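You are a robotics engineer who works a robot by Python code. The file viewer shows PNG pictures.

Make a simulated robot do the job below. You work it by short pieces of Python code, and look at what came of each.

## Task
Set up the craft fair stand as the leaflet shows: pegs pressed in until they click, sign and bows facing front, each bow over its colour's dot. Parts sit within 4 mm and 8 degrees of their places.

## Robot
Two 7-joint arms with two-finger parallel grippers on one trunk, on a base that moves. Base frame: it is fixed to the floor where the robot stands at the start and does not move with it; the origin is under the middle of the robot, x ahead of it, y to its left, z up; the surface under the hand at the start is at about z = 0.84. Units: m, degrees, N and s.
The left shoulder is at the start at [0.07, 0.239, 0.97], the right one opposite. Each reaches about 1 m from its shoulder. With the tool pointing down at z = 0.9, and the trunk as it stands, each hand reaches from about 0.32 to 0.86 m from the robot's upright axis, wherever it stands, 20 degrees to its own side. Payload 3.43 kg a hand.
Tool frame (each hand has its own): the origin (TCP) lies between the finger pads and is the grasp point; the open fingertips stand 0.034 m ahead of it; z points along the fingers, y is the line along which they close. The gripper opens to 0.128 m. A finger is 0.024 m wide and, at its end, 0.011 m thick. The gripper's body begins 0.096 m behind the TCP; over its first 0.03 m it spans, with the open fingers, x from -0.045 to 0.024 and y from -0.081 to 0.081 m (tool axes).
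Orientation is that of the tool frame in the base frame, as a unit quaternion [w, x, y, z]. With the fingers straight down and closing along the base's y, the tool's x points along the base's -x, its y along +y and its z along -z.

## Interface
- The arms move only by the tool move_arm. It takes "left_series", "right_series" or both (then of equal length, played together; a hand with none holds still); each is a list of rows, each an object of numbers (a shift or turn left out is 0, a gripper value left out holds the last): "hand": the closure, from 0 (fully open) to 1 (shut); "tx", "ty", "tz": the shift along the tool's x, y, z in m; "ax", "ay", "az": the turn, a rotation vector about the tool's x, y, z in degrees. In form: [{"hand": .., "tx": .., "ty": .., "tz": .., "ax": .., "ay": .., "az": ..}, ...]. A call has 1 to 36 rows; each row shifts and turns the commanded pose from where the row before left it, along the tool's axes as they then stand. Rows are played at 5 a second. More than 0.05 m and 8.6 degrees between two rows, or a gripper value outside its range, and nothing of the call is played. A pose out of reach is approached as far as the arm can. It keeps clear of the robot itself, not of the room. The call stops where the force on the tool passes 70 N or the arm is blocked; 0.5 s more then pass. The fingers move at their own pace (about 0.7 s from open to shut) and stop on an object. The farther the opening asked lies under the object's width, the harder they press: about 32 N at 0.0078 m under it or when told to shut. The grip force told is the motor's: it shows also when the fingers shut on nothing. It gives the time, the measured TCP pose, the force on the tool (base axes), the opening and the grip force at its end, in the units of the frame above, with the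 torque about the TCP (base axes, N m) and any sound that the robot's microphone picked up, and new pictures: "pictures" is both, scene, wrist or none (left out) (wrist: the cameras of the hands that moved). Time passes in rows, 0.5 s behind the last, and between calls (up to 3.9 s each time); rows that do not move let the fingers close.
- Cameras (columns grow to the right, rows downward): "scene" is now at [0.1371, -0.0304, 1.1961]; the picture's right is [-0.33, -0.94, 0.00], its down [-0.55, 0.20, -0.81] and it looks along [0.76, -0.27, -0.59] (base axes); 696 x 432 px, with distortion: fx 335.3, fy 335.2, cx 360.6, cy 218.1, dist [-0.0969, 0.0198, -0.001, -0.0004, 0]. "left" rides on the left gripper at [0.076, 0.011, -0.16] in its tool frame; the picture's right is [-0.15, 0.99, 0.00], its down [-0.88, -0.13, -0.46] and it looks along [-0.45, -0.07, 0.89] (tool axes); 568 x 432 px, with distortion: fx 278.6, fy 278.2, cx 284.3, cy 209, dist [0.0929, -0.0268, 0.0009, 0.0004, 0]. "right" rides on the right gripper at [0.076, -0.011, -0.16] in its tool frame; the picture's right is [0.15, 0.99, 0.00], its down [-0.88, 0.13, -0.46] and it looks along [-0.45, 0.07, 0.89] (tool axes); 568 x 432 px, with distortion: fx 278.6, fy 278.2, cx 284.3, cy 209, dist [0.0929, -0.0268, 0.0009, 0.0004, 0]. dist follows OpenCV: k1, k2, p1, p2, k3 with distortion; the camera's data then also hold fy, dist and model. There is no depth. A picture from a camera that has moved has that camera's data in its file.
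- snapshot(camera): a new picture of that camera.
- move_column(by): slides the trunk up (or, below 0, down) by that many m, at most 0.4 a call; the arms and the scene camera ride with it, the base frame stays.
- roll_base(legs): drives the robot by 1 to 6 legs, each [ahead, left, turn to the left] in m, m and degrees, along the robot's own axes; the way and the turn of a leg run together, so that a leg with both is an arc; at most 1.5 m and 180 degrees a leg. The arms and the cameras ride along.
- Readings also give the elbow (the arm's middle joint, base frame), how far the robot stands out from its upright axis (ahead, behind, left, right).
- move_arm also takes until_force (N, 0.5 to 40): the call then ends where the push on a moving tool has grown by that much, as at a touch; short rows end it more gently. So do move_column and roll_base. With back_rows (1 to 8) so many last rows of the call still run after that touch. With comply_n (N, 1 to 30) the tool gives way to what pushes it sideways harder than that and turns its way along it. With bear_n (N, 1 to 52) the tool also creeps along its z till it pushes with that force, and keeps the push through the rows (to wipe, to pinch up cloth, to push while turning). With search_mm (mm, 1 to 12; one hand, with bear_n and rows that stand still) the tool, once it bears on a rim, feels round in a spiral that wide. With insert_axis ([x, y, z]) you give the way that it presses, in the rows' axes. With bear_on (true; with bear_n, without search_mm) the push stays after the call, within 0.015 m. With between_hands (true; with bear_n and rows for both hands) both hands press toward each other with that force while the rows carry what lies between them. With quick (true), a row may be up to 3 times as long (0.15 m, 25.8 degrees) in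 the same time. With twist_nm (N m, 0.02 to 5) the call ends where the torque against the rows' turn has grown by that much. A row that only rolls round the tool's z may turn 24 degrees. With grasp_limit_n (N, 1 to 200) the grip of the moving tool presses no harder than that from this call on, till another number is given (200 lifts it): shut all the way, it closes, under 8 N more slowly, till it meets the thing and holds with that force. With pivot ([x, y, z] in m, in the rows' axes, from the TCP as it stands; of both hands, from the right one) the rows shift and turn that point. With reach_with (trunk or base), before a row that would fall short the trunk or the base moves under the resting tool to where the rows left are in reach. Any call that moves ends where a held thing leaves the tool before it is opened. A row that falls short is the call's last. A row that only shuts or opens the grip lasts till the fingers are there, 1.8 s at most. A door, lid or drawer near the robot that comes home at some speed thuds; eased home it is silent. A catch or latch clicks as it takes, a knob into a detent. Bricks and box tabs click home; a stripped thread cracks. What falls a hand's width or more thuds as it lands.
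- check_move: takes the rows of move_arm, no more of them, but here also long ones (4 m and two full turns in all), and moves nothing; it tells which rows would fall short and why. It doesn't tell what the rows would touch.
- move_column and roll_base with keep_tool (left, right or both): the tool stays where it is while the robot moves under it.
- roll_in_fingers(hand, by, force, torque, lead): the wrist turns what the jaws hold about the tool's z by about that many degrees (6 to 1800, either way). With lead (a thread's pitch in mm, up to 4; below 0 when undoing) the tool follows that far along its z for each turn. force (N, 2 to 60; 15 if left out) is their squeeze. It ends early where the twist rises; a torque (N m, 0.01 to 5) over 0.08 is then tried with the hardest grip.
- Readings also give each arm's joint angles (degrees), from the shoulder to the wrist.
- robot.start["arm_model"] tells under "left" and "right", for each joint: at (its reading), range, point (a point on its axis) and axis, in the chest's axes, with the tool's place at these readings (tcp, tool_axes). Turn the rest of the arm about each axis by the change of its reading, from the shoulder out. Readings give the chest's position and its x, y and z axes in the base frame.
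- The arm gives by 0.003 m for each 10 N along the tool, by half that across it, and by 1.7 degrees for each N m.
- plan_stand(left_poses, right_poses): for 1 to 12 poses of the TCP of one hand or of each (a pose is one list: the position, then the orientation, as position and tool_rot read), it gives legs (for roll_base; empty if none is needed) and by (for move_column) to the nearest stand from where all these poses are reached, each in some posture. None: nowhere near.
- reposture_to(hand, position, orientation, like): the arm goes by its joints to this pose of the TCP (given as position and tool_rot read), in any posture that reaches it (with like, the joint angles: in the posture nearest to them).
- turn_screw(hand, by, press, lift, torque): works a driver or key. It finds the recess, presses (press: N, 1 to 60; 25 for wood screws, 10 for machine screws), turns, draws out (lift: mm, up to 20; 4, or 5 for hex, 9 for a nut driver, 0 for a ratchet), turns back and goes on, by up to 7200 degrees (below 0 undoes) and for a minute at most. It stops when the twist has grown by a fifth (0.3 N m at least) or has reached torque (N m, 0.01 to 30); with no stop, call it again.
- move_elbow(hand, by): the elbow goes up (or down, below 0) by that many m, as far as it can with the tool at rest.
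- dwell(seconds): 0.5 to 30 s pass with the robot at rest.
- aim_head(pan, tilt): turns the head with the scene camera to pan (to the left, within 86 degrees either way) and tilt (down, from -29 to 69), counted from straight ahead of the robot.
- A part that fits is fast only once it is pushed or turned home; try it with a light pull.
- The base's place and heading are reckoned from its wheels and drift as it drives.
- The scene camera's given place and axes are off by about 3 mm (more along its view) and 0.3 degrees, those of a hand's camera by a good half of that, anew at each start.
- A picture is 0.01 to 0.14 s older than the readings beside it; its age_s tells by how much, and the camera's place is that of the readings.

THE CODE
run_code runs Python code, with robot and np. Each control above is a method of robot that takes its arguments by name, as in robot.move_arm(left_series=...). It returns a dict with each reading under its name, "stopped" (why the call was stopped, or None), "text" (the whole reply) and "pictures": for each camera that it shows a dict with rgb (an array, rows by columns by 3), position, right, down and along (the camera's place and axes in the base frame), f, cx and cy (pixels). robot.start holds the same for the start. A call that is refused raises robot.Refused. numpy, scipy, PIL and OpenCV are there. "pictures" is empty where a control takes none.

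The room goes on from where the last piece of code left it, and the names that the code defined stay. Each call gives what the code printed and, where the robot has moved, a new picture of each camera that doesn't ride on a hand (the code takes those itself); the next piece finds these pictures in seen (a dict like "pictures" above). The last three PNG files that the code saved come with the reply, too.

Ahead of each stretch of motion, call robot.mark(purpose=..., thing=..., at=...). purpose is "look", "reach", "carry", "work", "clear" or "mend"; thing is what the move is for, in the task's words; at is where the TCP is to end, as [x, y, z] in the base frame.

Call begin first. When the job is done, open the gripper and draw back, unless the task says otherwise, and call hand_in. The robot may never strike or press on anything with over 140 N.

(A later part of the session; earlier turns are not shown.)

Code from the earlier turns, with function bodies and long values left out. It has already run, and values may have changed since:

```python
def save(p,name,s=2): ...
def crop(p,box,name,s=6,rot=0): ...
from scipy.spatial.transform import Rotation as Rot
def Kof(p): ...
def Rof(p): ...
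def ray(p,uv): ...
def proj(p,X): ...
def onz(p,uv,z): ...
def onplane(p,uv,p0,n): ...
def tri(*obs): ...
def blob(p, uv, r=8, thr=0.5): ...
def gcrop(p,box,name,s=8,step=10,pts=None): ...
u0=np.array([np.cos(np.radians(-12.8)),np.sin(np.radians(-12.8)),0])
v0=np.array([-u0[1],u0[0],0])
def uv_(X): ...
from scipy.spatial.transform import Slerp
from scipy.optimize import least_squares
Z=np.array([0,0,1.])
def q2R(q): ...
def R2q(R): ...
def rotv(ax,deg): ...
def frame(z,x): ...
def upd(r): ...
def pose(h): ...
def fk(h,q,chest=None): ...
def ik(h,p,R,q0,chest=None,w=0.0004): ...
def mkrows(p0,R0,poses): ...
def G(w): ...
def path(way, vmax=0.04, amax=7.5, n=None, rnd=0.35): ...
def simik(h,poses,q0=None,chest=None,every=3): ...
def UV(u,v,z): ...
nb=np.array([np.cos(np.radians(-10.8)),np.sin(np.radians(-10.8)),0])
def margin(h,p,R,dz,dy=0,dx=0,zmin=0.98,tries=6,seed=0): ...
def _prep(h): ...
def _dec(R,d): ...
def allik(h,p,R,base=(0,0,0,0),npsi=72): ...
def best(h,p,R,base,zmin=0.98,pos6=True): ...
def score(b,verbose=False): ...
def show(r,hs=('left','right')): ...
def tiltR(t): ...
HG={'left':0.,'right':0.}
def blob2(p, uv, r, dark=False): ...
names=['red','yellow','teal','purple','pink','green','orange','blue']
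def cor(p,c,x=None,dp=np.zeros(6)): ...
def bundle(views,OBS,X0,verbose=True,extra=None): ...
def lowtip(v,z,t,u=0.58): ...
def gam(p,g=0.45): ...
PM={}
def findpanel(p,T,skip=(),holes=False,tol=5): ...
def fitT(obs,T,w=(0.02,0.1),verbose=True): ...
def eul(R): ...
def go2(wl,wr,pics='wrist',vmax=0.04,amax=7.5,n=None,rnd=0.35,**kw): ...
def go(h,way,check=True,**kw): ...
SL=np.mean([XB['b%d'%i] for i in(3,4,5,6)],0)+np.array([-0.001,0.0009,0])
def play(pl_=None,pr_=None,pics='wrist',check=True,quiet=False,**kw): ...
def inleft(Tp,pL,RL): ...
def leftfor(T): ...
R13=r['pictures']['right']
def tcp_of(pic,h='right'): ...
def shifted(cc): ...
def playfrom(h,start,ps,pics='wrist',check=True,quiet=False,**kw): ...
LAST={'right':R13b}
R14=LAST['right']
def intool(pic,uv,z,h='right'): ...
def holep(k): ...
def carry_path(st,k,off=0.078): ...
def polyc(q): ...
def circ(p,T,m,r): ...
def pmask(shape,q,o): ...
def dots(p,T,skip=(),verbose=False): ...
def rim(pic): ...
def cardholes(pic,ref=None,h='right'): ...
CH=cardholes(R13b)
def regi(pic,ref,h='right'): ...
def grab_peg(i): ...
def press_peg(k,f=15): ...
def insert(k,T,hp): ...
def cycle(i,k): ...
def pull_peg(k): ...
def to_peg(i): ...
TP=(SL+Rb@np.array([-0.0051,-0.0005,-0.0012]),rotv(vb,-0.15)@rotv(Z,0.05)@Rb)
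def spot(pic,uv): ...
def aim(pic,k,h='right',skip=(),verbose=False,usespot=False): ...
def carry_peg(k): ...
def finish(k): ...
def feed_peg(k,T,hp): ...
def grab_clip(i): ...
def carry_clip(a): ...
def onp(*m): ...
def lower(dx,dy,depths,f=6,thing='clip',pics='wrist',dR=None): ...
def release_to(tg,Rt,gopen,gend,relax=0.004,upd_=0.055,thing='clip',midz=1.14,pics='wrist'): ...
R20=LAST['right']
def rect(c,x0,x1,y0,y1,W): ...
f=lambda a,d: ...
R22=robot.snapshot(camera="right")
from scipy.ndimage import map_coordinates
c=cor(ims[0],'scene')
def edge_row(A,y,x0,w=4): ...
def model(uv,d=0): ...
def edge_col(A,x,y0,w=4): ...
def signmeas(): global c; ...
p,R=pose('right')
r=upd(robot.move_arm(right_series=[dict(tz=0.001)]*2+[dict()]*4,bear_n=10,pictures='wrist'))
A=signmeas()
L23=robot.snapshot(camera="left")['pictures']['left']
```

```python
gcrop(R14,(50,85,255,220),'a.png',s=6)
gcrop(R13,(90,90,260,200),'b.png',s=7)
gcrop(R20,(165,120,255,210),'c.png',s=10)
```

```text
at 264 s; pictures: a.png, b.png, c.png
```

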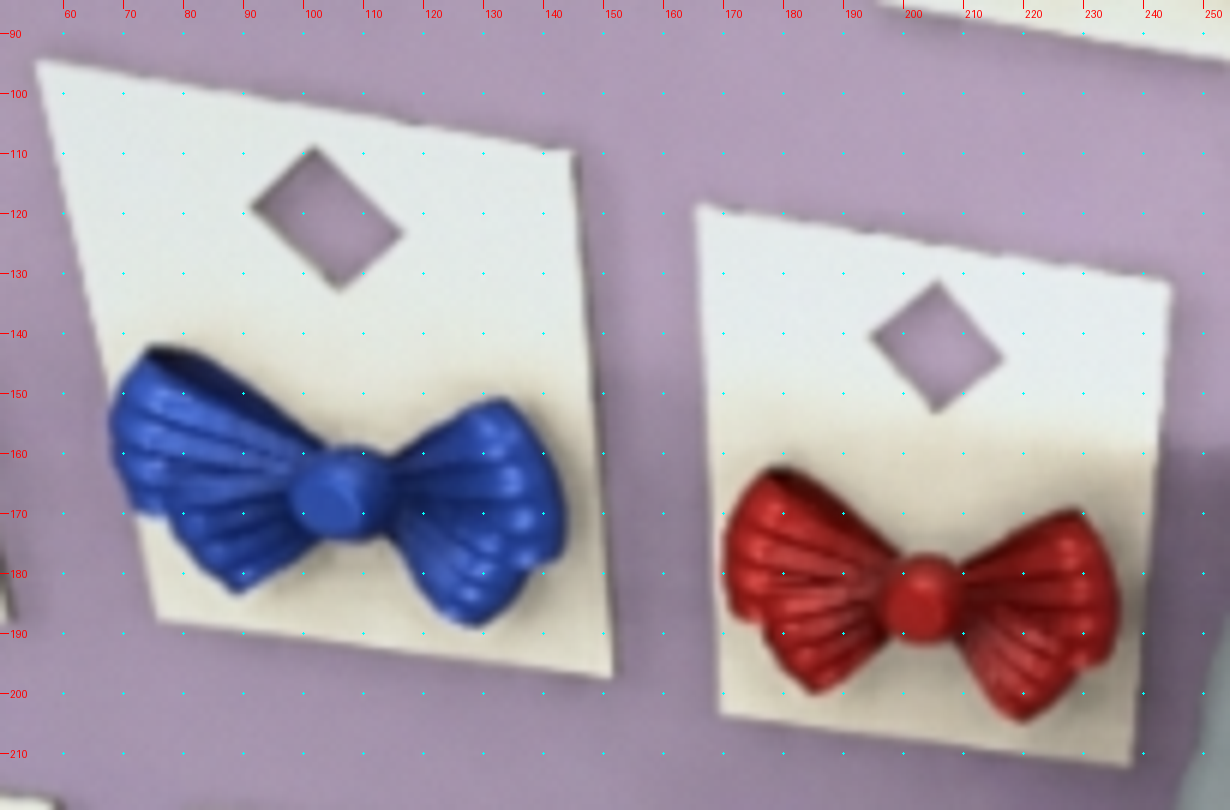

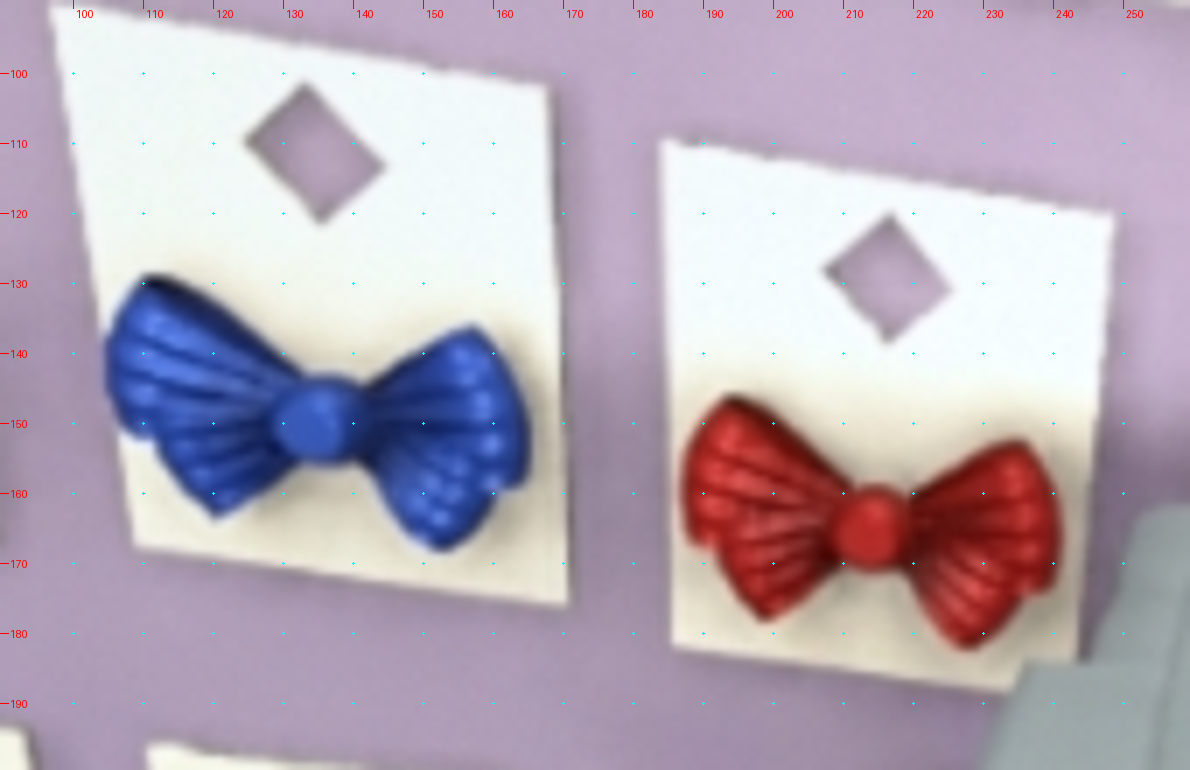

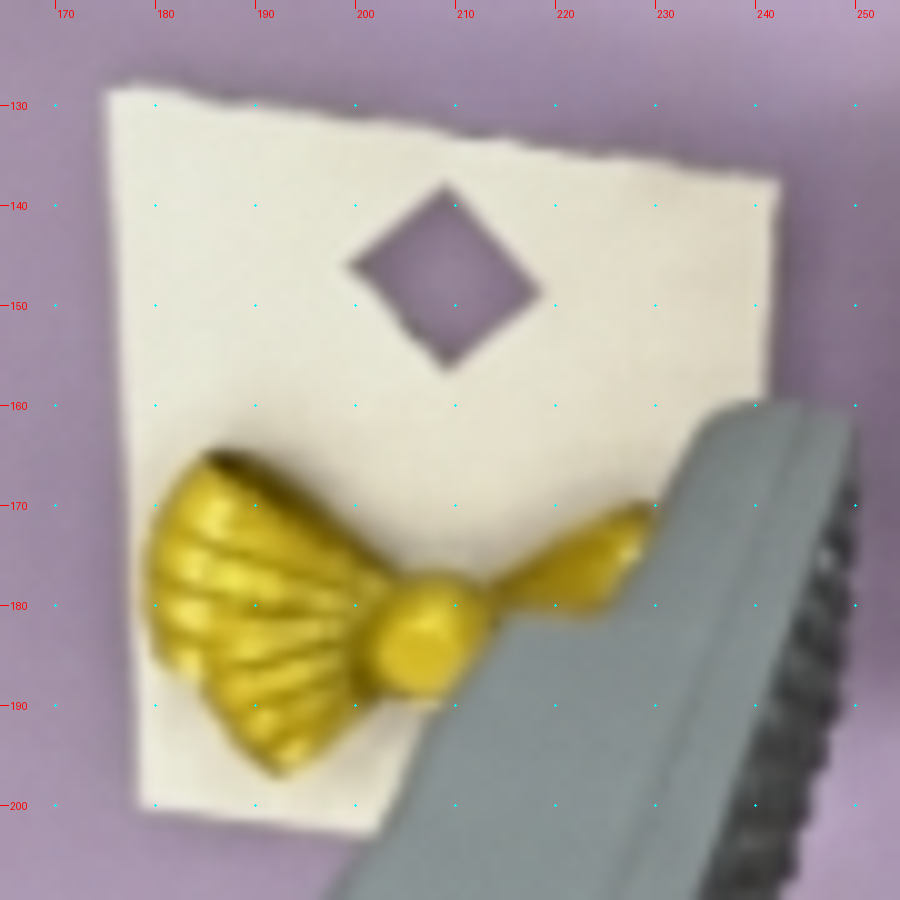

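```python
c14=cor(R14,'right');c13=cor(R13,'right')
red14=dict(TL=(165.3,118.2),TR=(245,131.5),BR=(238.2,212.3),BL=(169.3,203.6),ht=(205.7,131),hr=(217,144),hb=(205.4,153.5),hl=(194,140.5))
blu14=dict(TL=(55.3,94.2),TR=(145,109.7),BR=(151.8,197.6),BL=(75.3,187.8),ht=(101.8,108.4),hr=(117,123.2),hb=(106,133.3),hl=(90.8,118.8))
for D in (red14,blu14):
    P={k:onz(c14,v,0.860) for k,v in D.items()}
    hc=(P['ht']+P['hr']+P['hb']+P['hl'])/4
    up=(P['TL']+P['TR']-P['BL']-P['BR']);up/=np.linalg.norm(up);lf=np.cross(Z,up)
    print('yaw',np.degrees(np.arctan2(up[1],up[0])),uv_(hc))
    for k in P: print(k,np.round([(P[k]-hc)@up*1000,(P[k]-hc)@lf*1000],1))
    if D is red14:
        for nm,uv,z in [('knot',(203,185.3),0.872),('Lext',(170,177),0.867),('Rext',(236,185),0.867),('Ltop',(178,162),0.867),('Lbot',(185.5,200.3),0.865),('Lnotch',(172,187),0.867)]:
            X=onz(c14,uv,z);print(nm,np.round([(X-hc)@up*1000,(X-hc)@lf*1000],1))
print('knot red',tri([(c14,(203,185.3)),(c13,(214,165.3))]) if True else 0)
```

```text
yaw -13.011012296020969 [ 0.5025 -0.0605  0.86  ]
TL [12.7 28.1]
TR [ 12.6 -28.3]
BR [-55.7 -28.4]
BL [-55.9  28.2]
ht [8.4 0. ]
hr [ 0.1 -8.4]
hb [-8.5 -0. ]
hl [0.  8.4]
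knot [-29.7  -1.5]
Lext [-28.9  24.2]
Rext [-27.8 -25.5]
Ltop [-16.   18.1]
Lbot [-48.2  13.6]
Lnotch [-37.1  23.1]
yaw -13.302494814535855 [0.5062 0.0091 0.86  ]
TL [12.4 28.1]
TR [ 12.8 -28.2]
BR [-55.8 -28.3]
BL [-56.2  28.2]
ht [8.5 0.2]
hr [ 0.1 -8.5]
hb [-8.5 -0.1]
hl [0.  8.5]
Traceback (most recent call last):
  File "code93", line 14, in <module>
    print('knot red',tri([(c14,(203,185.3)),(c13,(214,165.3))]) if True else 0)
                     ~~~^^^^^^^^^^^^^^^^^^^^^^^^^^^^^^^^^^^^^^^
  File "code3", line 21, in tri
    o,d=ray(p,uv);M=np.eye(3)-np.outer(d,d);A+=M;b+=M@o;rs.append((o,d))
        ~~~^^^^^^
  File "code3", line 9, in ray
    q=cv2.undistortPointsIter(np.array([[uv]],float),Kof(p),np.array(p['dist'],float),None,None,(3,50,1e-9))[0,0]
                              ~~~~~~~~^^^^^^^^^^^^^^
ValueError: setting an array element with a sequence. The requested array has an inhomogeneous shape after 3 dimensions. The detected shape was (1, 1, 2) + inhomogeneous part.
at 264 s; pictures: none, as the robot has not moved
```

```python
# card frame: origin hole centre on front face; x = card up, y = card left, z = front normal
CW,CTOP,CBOT,HD=0.0281,0.0126,-0.0558,0.0085
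def card_samples():
    P=[];N=[];K=[]
    def seg(a,b,n,nrm,k,m=0.12):
        for t in np.linspace(m,1-m,n): P.append(np.r_[np.array(a)*(1-t)+np.array(b)*t,0]);N.append(np.r_[nrm,0]);K.append(k)
    seg((CTOP,CW),(CTOP,-CW),14,(1,0),0,0.06)
    seg((CTOP,CW),(-0.016,CW),9,(0,1),0,0.1);seg((CTOP,-CW),(-0.016,-CW),9,(0,-1),0,0.1)
    s=0.5**0.5
    for a,b,n in [((HD,0),(0,HD),(-s,-s)),((HD,0),(0,-HD),(-s,s)),((-HD,0),(0,HD),(s,-s)),((-HD,0),(0,-HD),(s,s))]: seg(a,b,4,n,1,0.25)
    return np.array(P),np.array(N),np.array(K)
CP,CN,CK=card_samples()
def white(pic):
    a=pic['rgb'].astype(float);return a[...,1]*0.6+a.min(2)*0.4
def cardfit(pic,c,T,wt=(0.01,0.01,0.003),wr=(0.003,0.003,0.2),rng=(9,4,3,3),verbose=True,dbg=None):
    W=white(pic);T0=T;x=np.zeros(7)
    def Tof(x): return T0[0]+T0[1]@x[:3],T0[1]@Rot.from_rotvec(x[3:6]).as_matrix()
    for rg in rng:
        t,R=Tof(x);q=proj(c,t+CP@R.T);n=proj(c,t+(CP+0.001*CN)@R.T)-q
        tg=proj(c,t+(CP+0.001*np.cross(CN,[0,0,1]))@R.T)-q;tg/=np.linalg.norm(tg,axis=1)[:,None]
        n=n-tg*(n*tg).sum(1)[:,None];n/=np.linalg.norm(n,axis=1)[:,None]
        obs=[];idx=[]
        for i in range(len(q)):
            r_=rg if CK[i]==0 else min(rg,5)
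            s=np.arange(-r_-2,r_+2.01,0.25);pts=q[i]+s[:,None]*n[i]
            if pts.min()<1 or pts[:,0].max()>W.shape[1]-2 or pts[:,1].max()>W.shape[0]-2: continue
            v=np.mean([map_coordinates(W,(pts+e*tg[i]).T[::-1],order=1) for e in(-0.7,0,0.7)],0)
            g=-np.gradient(v,s);g2=g.copy();g2[:7]=0;g2[-7:]=0;j=g2.argmax()
            if g[j]<9: continue
            lo,hi=max(j-6,0),min(j+7,len(s));w=np.clip(g[lo:hi]-0.3*g[j],0,None)
            obs.append(q[i]+n[i]*(s[lo:hi]@w/w.sum()));idx.append(i)
        obs=np.array(obs);idx=np.array(idx)
        def f(x):
            t,R=Tof(x);return np.r_[(((proj(c,t+CP[idx]@R.T)-obs)*n[idx]).sum(1)+x[6])/0.3,x[:3]/np.array(wt),x[3:6]/np.array(wr),x[6]/0.2]
        s_=least_squares(f,x,loss='cauchy' if rg<5 else 'soft_l1',x_scale=[.001,.001,.001,.01,.01,.01,.1]);x=s_.x
    e=f(x)[:-7]*0.3
    if verbose: print('  card n',len(e),'inl',(abs(e)<0.6).sum(),'rms',np.sqrt(np.mean(e[abs(e)<0.6]**2)).round(2),'d mm',np.round(x[:3]*1000,1),'deg',np.round(np.degrees(x[3:6]),1),'bias',x[6].round(2))
    T=Tof(x)
    if dbg:
        q=proj(c,T[0]+CP@T[1].T);m=q.mean(0).astype(int);gcrop(pic,(max(m[0]-80,0),max(m[1]-45,0),m[0]+80,m[1]+85),dbg,s=6,pts=q)
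    return T
def Rcard(yaw): return rotv(Z,yaw)
CT_={k:(CH[k].copy(),Rcard(-13 if k!='teal' else 20)) for k in names}
for nm,ks in [('R14',['red','blue','orange','teal','purple']),('R13',['red','blue','orange','teal','purple','pink']),('R20',['yellow','blue','pink']),('RG',['yellow','blue','pink'])]:
    pic=globals()[nm]
    for k in ks:
        try:
            T=cardfit(pic,cor(pic,'right'),CT_[k],dbg='a.png' if (nm,k)==('R13','teal') else None);print(nm,k,np.round(uv_(T[0]),4),np.degrees(np.arctan2(T[1][1,0],T[1][0,0])).round(1))
        except Exception as e: print(nm,k,'fail',e)
print(uv_(SL),uv_(onp(0,-0.144,0)))
```

```text
card n 48 inl 48 rms 0.15 d mm [ 0.5 -0.2 -0.9] deg [ 0.  -0.   0.1] bias 0.02
R14 red [ 0.5022 -0.0605  0.8596] -12.9
  card n 48 inl 48 rms 0.14 d mm [ 0.7  0.5 -0.7] deg [-0.  0.  0.] bias -0.0
R14 blue [0.506  0.0093 0.8598] -13.0
  card n 48 inl 47 rms 0.12 d mm [-0.1  0.7 -0.8] deg [-0.  0.  0.] bias 0.09
R14 orange [0.4071 0.012  0.8597] -13.0
  card n 48 inl 47 rms 0.13 d mm [ 0.1  0.1 -0.6] deg [ 0.  -0.  -6.7] bias 0.06
R14 teal [ 0.4066 -0.0504  0.8599] 13.3
  card n 35 inl 35 rms 0.15 d mm [ 0.4  0.8 -0.4] deg [-0. -0. -0.] bias 0.03
R14 purple [0.4075 0.0838 0.8601] -13.0
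  card n 48 inl 48 rms 0.12 d mm [-0.7 -0.2 -1.3] deg [-0.  -0.   0.3] bias 0.04
R13 red [ 0.5011 -0.0604  0.8592] -12.7
  card n 48 inl 48 rms 0.12 d mm [-0.5  0.4 -1.3] deg [-0.  -0.   0.2] bias 0.01
R13 blue [0.5048 0.0092 0.8592] -12.8
  card n 48 inl 47 rms 0.16 d mm [-1.6  1.1 -2.4] deg [0.  0.  0.3] bias 0.09
R13 orange [0.4056 0.0124 0.8581] -12.7
  card n 42 inl 41 rms 0.08 d mm [-0.5  0.3 -0.7] deg [-0.  -0.  -6.6] bias 0.05
R13 teal [ 0.4059 -0.0505  0.8598] 13.4
  card n 48 inl 48 rms 0.15 d mm [-1.   1.1 -1.6] deg [-0. -0. -0.] bias 0.01
R13 purple [0.4061 0.0842 0.8589] -13.0
  card n 39 inl 39 rms 0.11 d mm [-1.4  0.9 -2.4] deg [ 0. -0. -0.] bias 0.02
R13 pink [0.5011 0.0843 0.8581] -13.0
  card n 46 inl 46 rms 0.15 d mm [ 0.7 -0.2 -2.3] deg [-0.   0.   0.6] bias 0.04
R20 yellow [ 0.5956 -0.081   0.8582] -12.4
  card n 48 inl 48 rms 0.15 d mm [-0.   0.9 -1.8] deg [-0.  0. -0.] bias 0.06
R20 blue [0.5053 0.0097 0.8587] -13.0
  card n 37 inl 37 rms 0.13 d mm [-0.7  0.9 -2. ] deg [-0.  -0.   0.4] bias 0.03
R20 pink [0.5018 0.0843 0.8585] -12.6
  card n 48 inl 48 rms 0.11 d mm [ 0.7  1.2 -0.3] deg [ 0.  -0.   0.7] bias -0.02
RG yellow [ 0.5956 -0.0796  0.8602] -12.3
  card n 48 inl 48 rms 0.17 d mm [ 0.1  2.5 -0.3] deg [-0.  0.  0.] bias 0.05
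RG blue [0.5054 0.0114 0.8602] -13.0
  card n 12 inl 12 rms 0.09 d mm [-0.2  1.9  0.2] deg [0.  0.  0.1] bias -0.0
RG pink [0.5023 0.0853 0.8607] -12.9
[0.6331 0.3314 0.8627] [0.6332 0.1868 0.8615]
at 264 s; pictures: a.png
```

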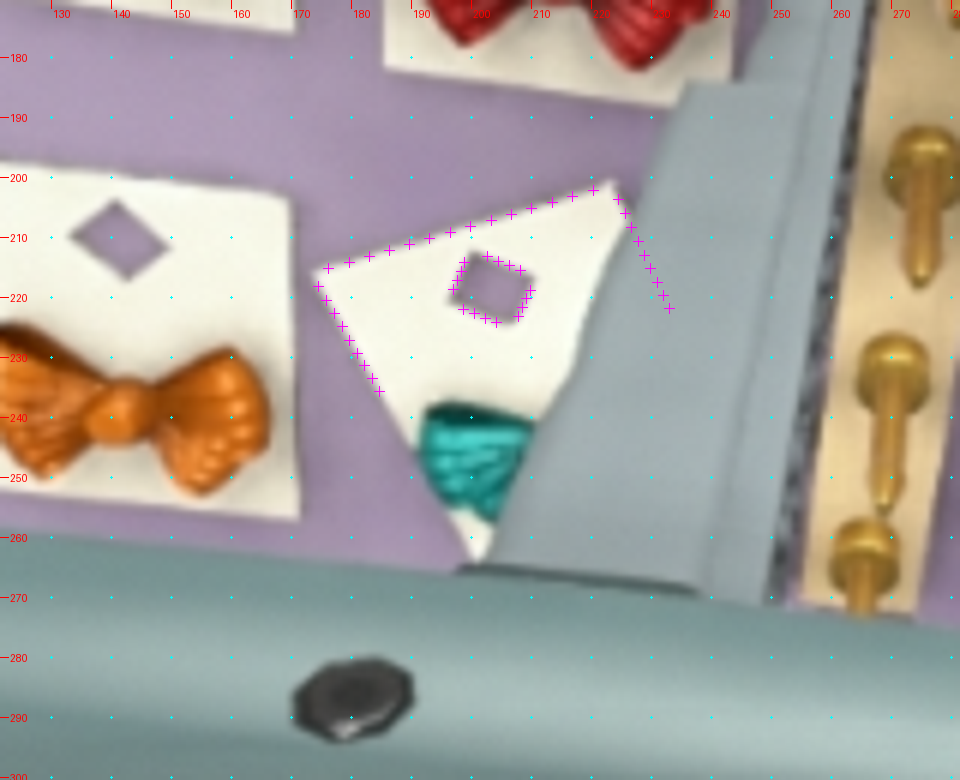

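```python
ZK=0.8595
CT_={k:(np.r_[CH[k][:2],ZK],Rcard(-13 if k!='teal' else 13.3)) for k in names}
def boxpts(lo,hi,d=0.008):
    ax=[np.linspace(a,b,max(2,int(np.ceil((b-a)/d))+1)) for a,b in zip(lo,hi)];g=np.stack(np.meshgrid(*ax,indexing='ij'),-1).reshape(-1,3)
    m=(np.isclose(g,lo)|np.isclose(g,hi)).any(1);return g[m]
BODY=np.vstack([boxpts((-0.045,-0.081,-0.126),(0.024,0.081,-0.096)),boxpts((-0.05,-0.085,-0.2),(0.05,0.085,-0.126)),boxpts((0.03,-0.05,-0.2),(0.1,0.04,-0.14)),boxpts((-0.055,-0.055,-0.3),(0.055,0.055,-0.2))])
def fing(w): return np.vstack([boxpts((-0.012,s*(w/2+t/2)-t/2,z0),(0.012,s*(w/2+t/2)+t/2,z1),0.006) for s in(1,-1) for t,z0,z1 in[(0.011,0.005,0.034),(0.022,-0.096,0.005)]])
OBS={'panel':((0,-0.144,0),(0.012,0.144,0.2)),'sign':((-0.01,-0.11,0.2),(0.02,0.11,0.265)),'pegs':((-0.042,-0.136,0.02),(0,0.136,0.186)),'base':((-0.055,-0.16,-0.02),(0.04,0.16,0.012)),'tray':((-0.27,-0.17,-0.02),(-0.08,0.17,0.008))}
def bdist(P,b):
    q=(P-TP[0])@TP[1];return np.linalg.norm(np.maximum(np.maximum(np.array(b[0])-q,q-np.array(b[1])),0),axis=1).min()
def clear(ps,held=None,skip=0):
    out={}
    for i,(p,R,g) in enumerate(ps):
        if i<skip: continue
        parts={'body':BODY,'fing':fing(0.05 if held is not None else (1-(g if g is not None else HG['right']))*0.128)}
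        if held is not None: parts['card']=held[0]+boxpts((CBOT,-CW,-0.003),(CTOP,CW,0.012))@held[1].T
        for pn,P in parts.items():
            W=p+P@R.T
            for on,b in OBS.items():
                d=bdist(W,b)
                if d<out.get((pn,on),(0.06,))[0]: out[(pn,on)]=(round(d,3),i)
            d=W[:,2].min()-0.875
            if d<out.get((pn,'z'),(0.06,))[0]: out[(pn,'z')]=(round(d,3),i)
    print('  clear',{a+'-'+b:(float(v[0]),v[1]) for (a,b),v in out.items()})
def grasp_pose(T,tilt,h=0.002,xg=-0.031):
    up=T[1][:,0];a=np.radians(tilt);z=-Z*np.cos(a)-up*np.sin(a);R=frame(z,up)
    tip=T[0]+xg*up+(h+0.012*np.sin(a))*Z
    return tip-0.034*z,R
TILT={k:(10 if PM['h'+k][2]<0.1 else 3) for k in names}
pg,Rg=grasp_pose(CT_['green'],10);pre=pg-0.035*Rg[:,2]
p,R=tcp_of(LAST['right']);p1=p+0.003*Z;up=p1+0.05*Z
sl=Slerp([0,1],Rot.from_matrix([R,Rg]))
mid=UV(0.53,0.13,1.12)
ps=[(p1,R,None),(p1,R,G(0.02)),(p1,R,G(0.02))]+path([(p1,R,G(0.02)),(up,R,G(0.022)),(UV(0.56,0.24,1.19),sl(0.25).as_matrix(),G(0.04)),(UV(0.525,0.08,1.08),sl(0.8).as_matrix(),G(0.058)),(pre-0.04*Rg[:,2]-0.005*v0,Rg,G(0.058)),(pre,Rg,G(0.058))],rnd=0.4)
print(len(ps));clear(ps,skip=7)
for i,x in enumerate(ps): print(i,np.round(uv_(x[0]),3),round(x[2] or 0,2))
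print(robot.check_move(right_series=mkrows(p,R,ps))['text'])
```

```text
20
  clear {'fing-sign': (0.035, 7), 'fing-pegs': (0.054, 11), 'body-panel': (0.018, 19), 'body-sign': (0.052, 19), 'body-pegs': (0.026, 19), 'fing-panel': (0.059, 19), 'fing-base': (0.051, 19), 'fing-tray': (0.046, 19), 'fing-z': (0.021, 19)}
0 [0.635 0.329 1.133] 0
1 [0.635 0.329 1.133] 0.84
2 [0.635 0.329 1.133] 0.84
3 [0.635 0.329 1.146] 0.84
4 [0.632 0.326 1.174] 0.83
5 [0.614 0.304 1.185] 0.79
6 [0.589 0.275 1.187] 0.74
7 [0.566 0.246 1.188] 0.7
8 [0.556 0.221 1.177] 0.67
9 [0.551 0.197 1.16 ] 0.65
10 [0.545 0.173 1.144] 0.63
11 [0.54  0.149 1.128] 0.61
12 [0.535 0.125 1.111] 0.59
13 [0.53  0.102 1.095] 0.57
14 [0.53  0.083 1.074] 0.55
15 [0.545 0.08  1.043] 0.55
16 [0.564 0.079 1.009] 0.55
17 [0.579 0.079 0.974] 0.55
18 [0.579 0.082 0.945] 0.55
19 [0.577 0.084 0.932] 0.55
every row is in reach
at 264 s; pictures: scene
```

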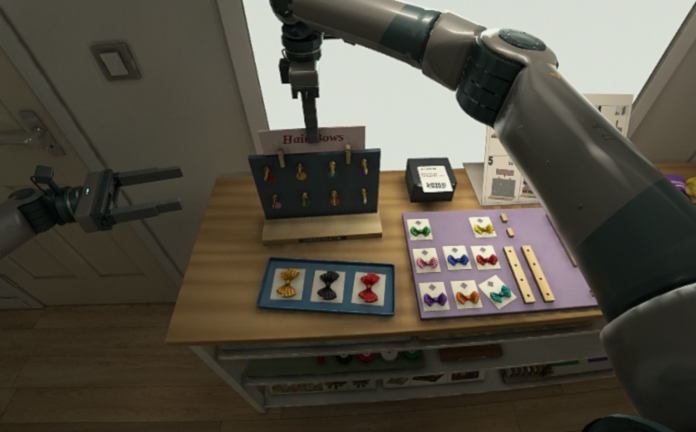

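```python
robot.mark(purpose='reach',thing='green bow',at=pre.tolist())
r=playfrom('right',(p,R),ps)
pic=LAST['right'];save(pic,'a.png')
T=cardfit(pic,cor(pic,'right'),CT_['green'],dbg='b.png');print(np.round(uv_(T[0]),4),np.degrees(np.arctan2(T[1][1,0],T[1][0,0])).round(1))
A=signmeas()
```

```text
t 269.2 stopped None chest [-0.0252, 0.2756, 1.3036]
right [0.5839, -0.0474, 0.9261] [-0.009, 0.99, -0.109, -0.089] F [0.5, -0.5, 0.6] M [0.0, 0.02, -0.01] w 0.0581 0.1 q [75.2, 34.1, -86.8, 78.9, 86.4, -89.1, -130.7] el [0.3378, -0.2311, 1.209]
  >> right joints allow a turn about the tool's z of: [300.0, -40.0]
  cam-tcp err mm [ 1.9 -1.4 -5.3] deg [-0.31  0.18  0.39] reading-cam [ 1.   0.3 -0.1]
  card n 48 inl 48 rms 0.14 d mm [ 1.2 -0.2  0. ] deg [-0.   0.  -0.1] bias 0.1
[0.5971 0.0832 0.8595] -13.1
signL [108.8 108.9 108.6 108.1 108.2 108.4 108.8 108. ] [254.9 219.4]
signR [-109.2 -109.3 -109.3 -109.3 -109.4 -109.3 -109.1 -109.2] [254.6 219.3]
panL [143.7 143.9 144.  144.3 143.6 143.3 143.5 143.6 143.7 143.9] [193.2  82.9]
panR [-143.2 -143.5 -143.6 -143.7 -143.3 -143.6 -143.3] [193.3 159.3]
signT [  72.6   52.3   32.1  -28.9  -49.3  -69.7  -90.2 -100.5] [264.3 264.3 264.  263.9 263.5 263.4 262.9 263. ]
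panT [-118.9 -125.5 -132.2 -138.9] [200.  199.6 199.1 199.1]
at 269 s; pictures: scene, a.png, b.png
```

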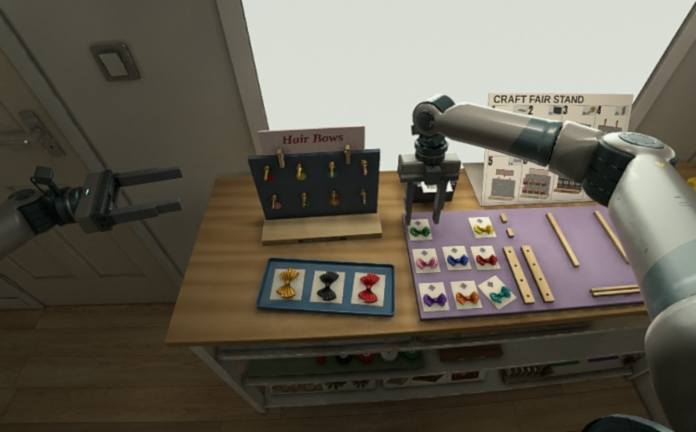

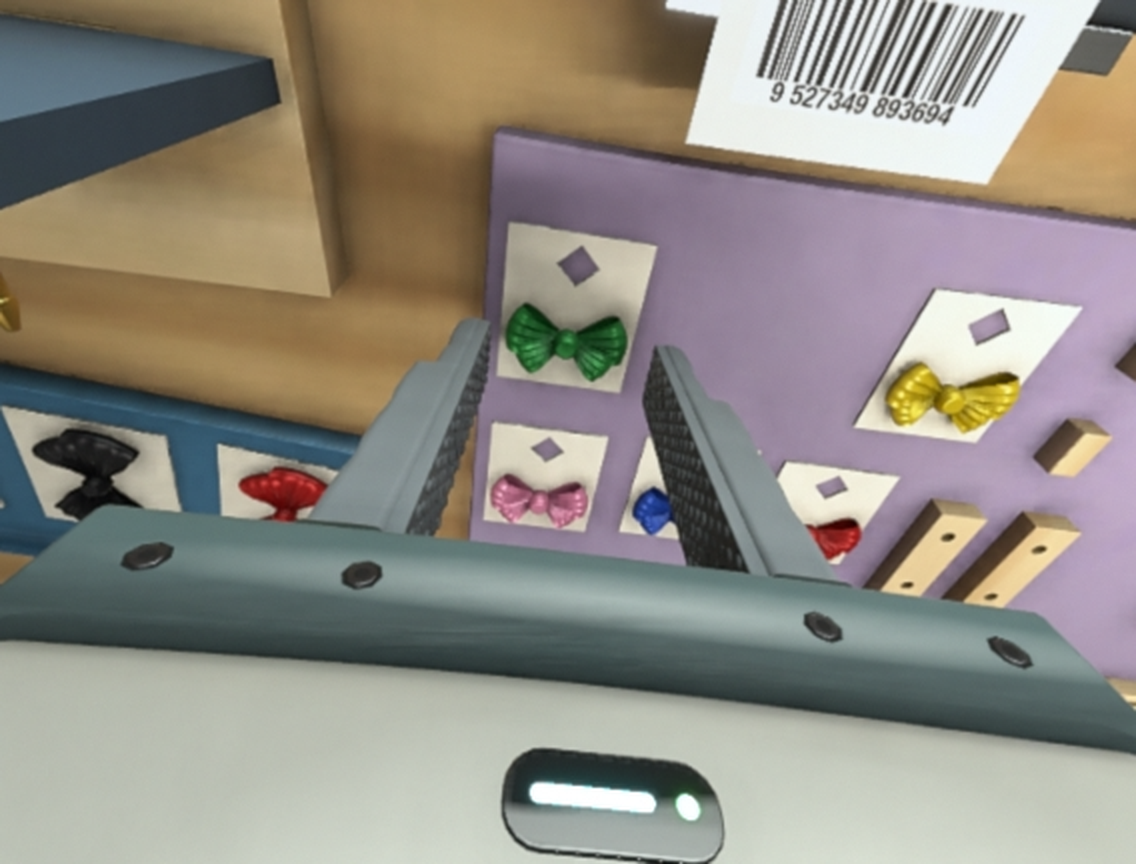

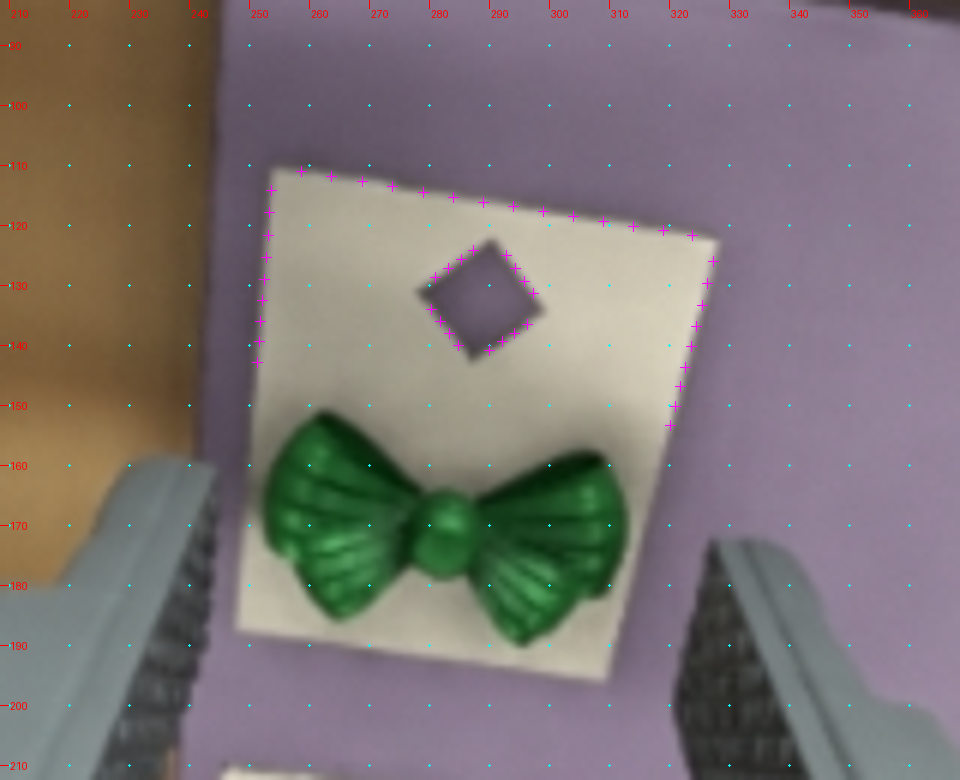

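```python
def cardrel(pic,T):
    p,R=tcp_of(pic);tip=p+0.034*R[:,2];low=min((tip+s*0.012*R[:,0])[2] for s in(1,-1))
    q=T[1].T@(tip-T[0]);print('  tip in card mm',np.round(q*1000,1),'low corner over card',round((low-T[0][2])*1000,1));return q,low-T[0][2]
def descend(k,T,h=0.002,side=0.0):
    p,R=tcp_of(LAST['right']);pg,Rg=grasp_pose(T,TILT[k],h);pg=pg+side*T[1][:,1]
    d=(pg-p)@Rg[:,2]
    ps=[(pg-f*d*Rg[:,2],Rg,None) for f in(0.85,0.68,0.51,0.34,0.18,0.06,0)]
    robot.mark(purpose='reach',thing=k+' bow',at=pg.tolist())
    r=playfrom('right',(p,R),ps,until_force=4)
    pic=LAST['right'];T=cardfit(pic,cor(pic,'right'),T,dbg='b.png');return T,cardrel(pic,T)
T,(q,low)=descend('green',T)
gcrop(robot.snapshot(camera='left')['pictures']['left'],(300,110,380,175),'c.png',s=12)
```

```text
t 271.2 stopped None chest [-0.0252, 0.2755, 1.3036]
right [0.5759, -0.0448, 0.8978] [-0.011, 0.99, -0.113, -0.088] F [-0.4, 0.2, 0.0] M [0.0, -0.04, -0.01] w 0.0581 0.0 q [72.7, 34.2, -87.0, 78.9, 85.1, -86.9, -130.3] el [0.3312, -0.2322, 1.1951]
  >> right joints allow a turn about the tool's z of: [300.0, -40.0]
  cam-tcp err mm [0.8 0.6 0.9] deg [ 0.18  0.18 -0.03] reading-cam [-1.1  0.  -0.2]
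  card n 48 inl 48 rms 0.17 d mm [ 1.6  0.5 -0.7] deg [-0.   0.  -0.3] bias 0.14
  tip in card mm [-32.1   0.2   5.7] low corner over card 3.5
at 271 s; pictures: scene, b.png, c.png
```

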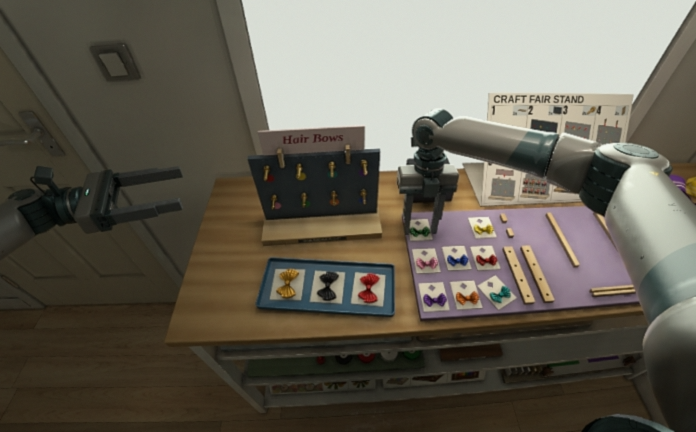

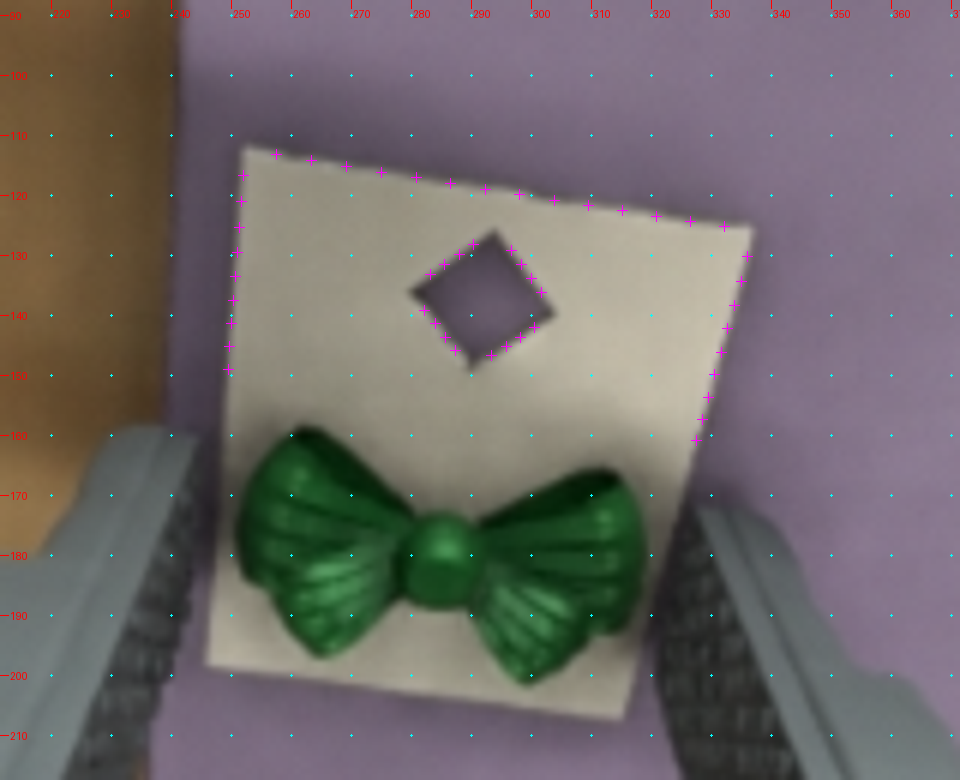

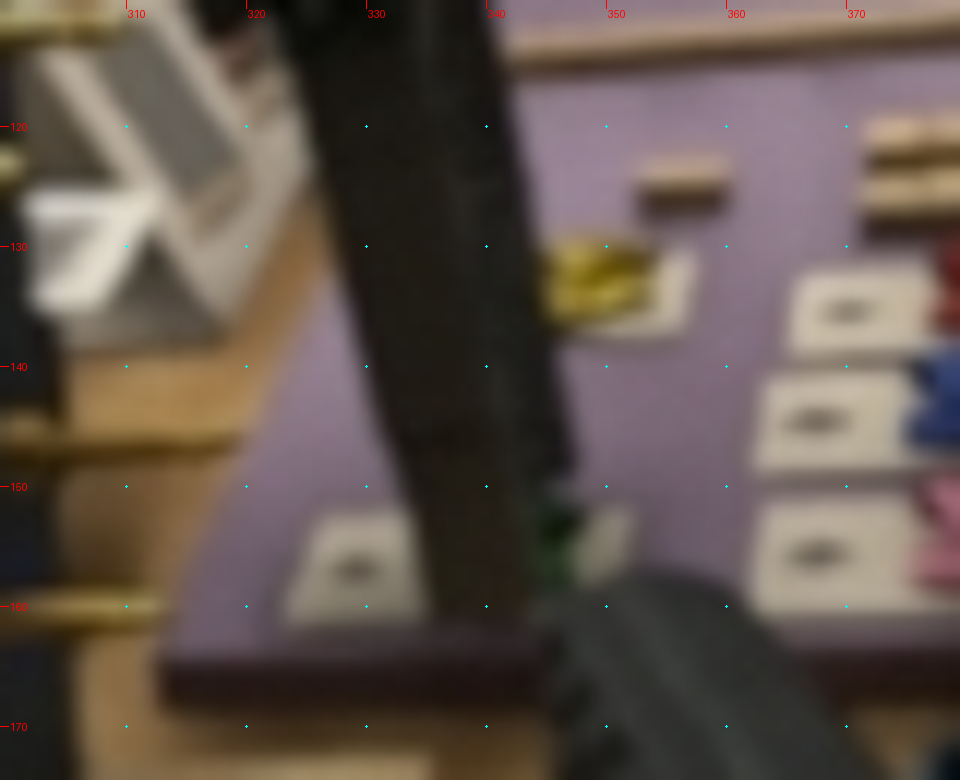

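```python
def close_on(k,T,low,hwant=0.0015,lim=10):
    p,R=tcp_of(LAST['right']);dz=float(np.clip(low-hwant,-0.004,0.004));p1=p-dz*Z
    robot.mark(purpose='reach',thing=k+' bow',at=p1.tolist())
    ps=([(p1,R,None)]*1 if abs(dz)>0.0006 else [])
    p1=ps[-1][0] if ps else p
    ps+=[(p1,R,1.0)]
    r=playfrom('right',(p,R),ps,grasp_limit_n=lim)
    pic=LAST['right'];T=cardfit(pic,cor(pic,'right'),T,wr=(0.05,0.05,0.2),dbg='b.png');cardrel(pic,T)
    p,R=tcp_of(pic);H=(R.T@(T[0]-p),R.T@T[1]);print('  held',np.round(H[0]*1000,1));return T,H
T,H=close_on('green',T,low)
```

```text
t 273.0 stopped None chest [-0.0253, 0.2755, 1.3036]
right [0.5753, -0.0442, 0.8966] [-0.01, 0.99, -0.113, -0.086] F [0.1, 0.2, 1.1] M [-0.03, 0.01, 0.01] w 0.0483 8.0 q [72.6, 34.2, -87.1, 79.2, 84.7, -86.7, -130.0] el [0.3297, -0.2331, 1.1934]
  >> right joints allow a turn about the tool's z of: [300.0, -40.0]
  cam-tcp err mm [-1.3 -1.   1.1] deg [-0.19 -0.21 -0.08] reading-cam [-0.3  1.6 -0.5]
  card n 48 inl 48 rms 0.14 d mm [-1.  -0.8  0.9] deg [-0.4  0.6  0.2] bias 0.18
  tip in card mm [-32.1  -0.4   3.5] low corner over card 1.7
  held [32.3 -0.3 32.2]
at 273 s; pictures: scene, b.png
```

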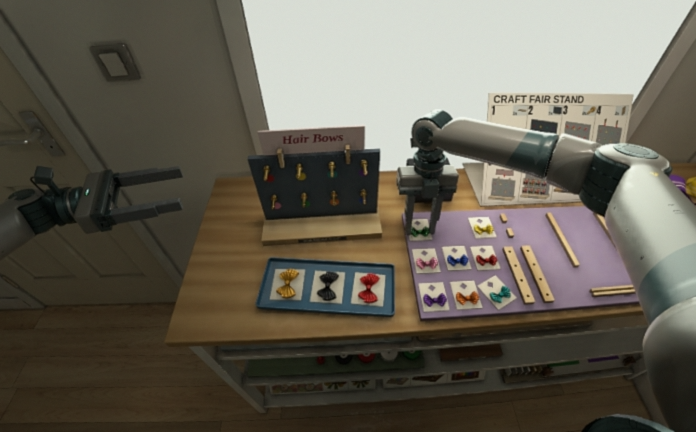

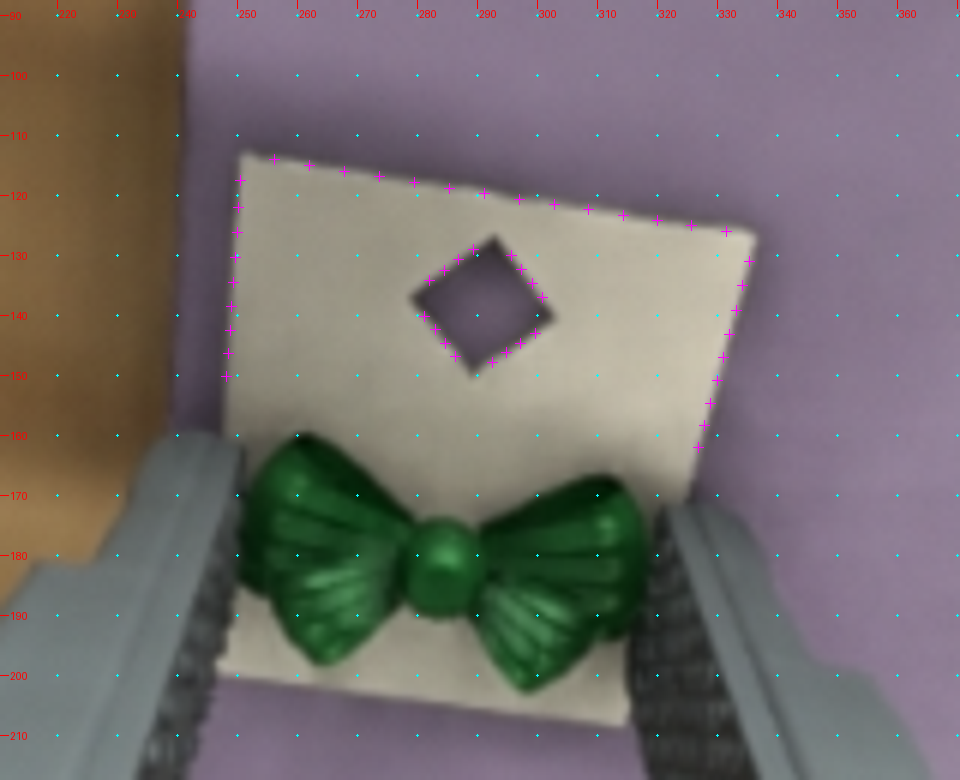

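```python
def RK(T=None):
    R=(TP if T is None else T)[1];return np.array([R[:,2],R[:,1],-R[:,0]]).T
def tool_for(H,hole,Rk):
    R=Rk@H[1].T;return hole-R@H[0],R
DPRE=0.056
def carry_card(k,H):
    p,R=tcp_of(LAST['right']);tg,Rt=tool_for(H,holep(k)-DPRE*nb,RK())
    sl=Slerp([0,1],Rot.from_matrix([R,Rt]))
    up=p+0.04*Z-0.005*u0
    mid=0.5*up+0.5*(tg-0.05*nb);mid[2]=max(mid[2]+0.02,0.975)
    dd=(mid-TP[0])@nb
    if dd>-0.135: mid=mid+(-0.135-dd)*nb
    ps=path([(p,R,1),(up,R,1),(mid,sl(0.5).as_matrix(),1),(tg-0.035*nb+0.008*Z,sl(0.97).as_matrix(),1),(tg,Rt,1)],rnd=0.45)
    ps=[(a,b,None) for a,b,_ in ps]
    return (p,R),ps,tg
st,ps,tg=carry_card('green',H);print(len(ps));clear(ps,H,skip=2)
for i,x in enumerate(ps): print(i,np.round(TP[1].T@(x[0]-TP[0]),3))
print(robot.check_move(right_series=mkrows(*st,ps))['text'])
```

```text
16
  clear {'body-panel': (0.024, 2), 'body-sign': (0.03, 4), 'body-pegs': (0.01, 2), 'fing-pegs': (0.015, 15), 'fing-base': (0.027, 15), 'fing-tray': (0.033, 15), 'fing-z': (0.025, 15), 'card-pegs': (0.011, 15), 'card-base': (0.014, 15), 'card-tray': (0.021, 14), 'card-z': (0.013, 15), 'card-panel': (0.05, 4), 'body-tray': (0.019, 15), 'body-z': (0.013, 15), 'fing-panel': (0.057, 15)}
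0 [-0.067 -0.245  0.049]
1 [-0.072 -0.241  0.072]
2 [-0.081 -0.221  0.082]
3 [-0.091 -0.199  0.088]
4 [-0.102 -0.177  0.094]
5 [-0.112 -0.155  0.1  ]
6 [-0.122 -0.133  0.106]
7 [-0.131 -0.11   0.111]
8 [-0.134 -0.087  0.107]
9 [-0.133 -0.064  0.099]
10 [-0.132 -0.04   0.091]
11 [-0.131 -0.017  0.082]
12 [-0.129  0.007  0.074]
13 [-0.125  0.029  0.065]
14 [-0.105  0.035  0.059]
15 [-0.093  0.035  0.056]
every row is in reach
at 273 s; pictures: scene
```

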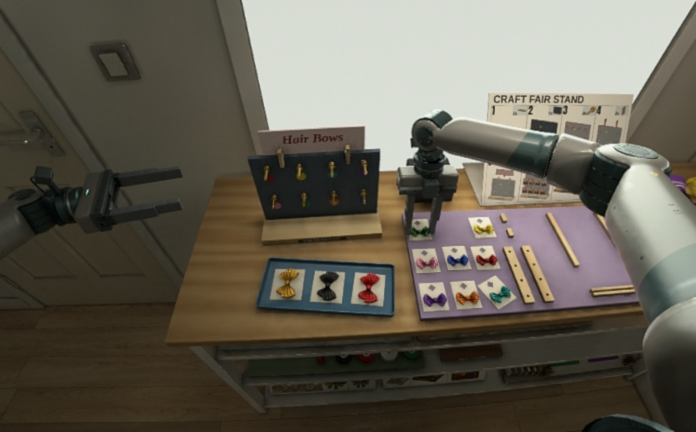

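```python
def carry_card(k,H,back=0.0):
    p,R=tcp_of(LAST['right']);tg,Rt=tool_for(H,holep(k)-DPRE*nb,RK())
    sl=Slerp([0,1],Rot.from_matrix([R,Rt]))
    up=p+0.04*Z-back*u0
    mid=0.5*up+0.5*(tg-0.05*nb);mid[2]=max(mid[2]+0.02,0.975)
    dd=(mid-TP[0])@nb
    if dd>-0.145: mid=mid+(-0.145-dd)*nb
    ps=path([(p,R,1),(up,R,1),(mid,sl(0.5).as_matrix(),1),(tg-0.035*nb+0.008*Z,sl(0.97).as_matrix(),1),(tg,Rt,1)],rnd=0.45)
    ps=[(a,b,None) for a,b,_ in ps]
    return (p,R),ps,tg
st,ps,tg=carry_card('green',H,0.025);print(len(ps));clear(ps,H,skip=1)
robot.mark(purpose='carry',thing='green bow',at=tg.tolist())
r=playfrom('right',st,ps)
pic=LAST['right'];save(pic,'a.png')
def heldfit(pic,H,dbg='b.png'):
    p,R=tcp_of(pic);T=cardfit(pic,cor(pic,'right'),(p+R@H[0],R@H[1]),wt=(0.003,0.003,0.003),wr=(0.05,0.05,0.1),rng=(5,3,3),dbg=dbg)
    return T,(R.T@(T[0]-p),R.T@T[1])
T,H2=heldfit(pic,H)
TPk,hp=aim(pic,'green',verbose=True)
print('card hole rel peg (depth,left,up)',np.round(TPk[1].T@(T[0]-hp)*1000,1),np.round(np.degrees(Rot.from_matrix(TPk[1].T@T[1]@RK(TPk).T@TPk[1]).as_rotvec()),1))
gcrop(robot.snapshot(camera='left')['pictures']['left'],(250,130,370,230),'c.png',s=8)
```

```text
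16
  clear {'body-panel': (0.02, 1), 'body-sign': (0.04, 2), 'body-pegs': (0.019, 2), 'fing-base': (0.027, 15), 'fing-tray': (0.033, 15), 'fing-z': (0.021, 1), 'card-base': (0.014, 15), 'card-tray': (0.021, 14), 'card-z': (0.013, 15), 'fing-pegs': (0.015, 15), 'card-pegs': (0.011, 15), 'body-tray': (0.019, 15), 'body-z': (0.013, 15), 'fing-panel': (0.057, 15), 'card-panel': (0.053, 15)}
t 276.7 stopped None chest [-0.0262, 0.2781, 1.3019]
right [0.6001, 0.2382, 0.9152] [0.057, 0.76, -0.072, 0.643] F [0.0, 1.0, 0.8] M [-0.02, 0.01, 0.0] w 0.0483 8.0 q [63.9, 4.4, -117.0, 97.2, -16.2, -102.9, -64.0] el [0.3796, -0.0279, 1.1021]
  >> right joints allow a turn about the tool's z of: [290.0, -140.0]
  cam-tcp err mm [-2.7  3.2 -1.2] deg [ 0.48  0.22 -0.11] reading-cam [ 2.  -0.5 -0.4]
  card n 48 inl 48 rms 0.13 d mm [-0.1 -0.  -1.2] deg [0.2 1.9 0.3] bias 0.47
teal [408.59  35.11] [-1.44 -0.64] 0.981
purple [508.88  48.97] [-1.6  -0.59] 0.983
pink [208.36 129.77] [-0.72 -0.55] 0.996
green [291.   138.13] [ 1.53 -4.32] 0.606
orange [366.17 152.87] [-0.98 -0.41] 0.99
blue [444.05 163.07] [-0.92 -0.33] 0.988
  n 5 panel [-0.0047  0.0003 -0.0011] [-10.82  -0.06  -0.03] hole in tool mm [43.65  1.48 90.8 ]
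card hole rel peg (depth,left,up) [-58.5   1.5  -1.6] [0.1 2.1 0.2]
at 277 s; pictures: scene, a.png, b.png, c.png
```

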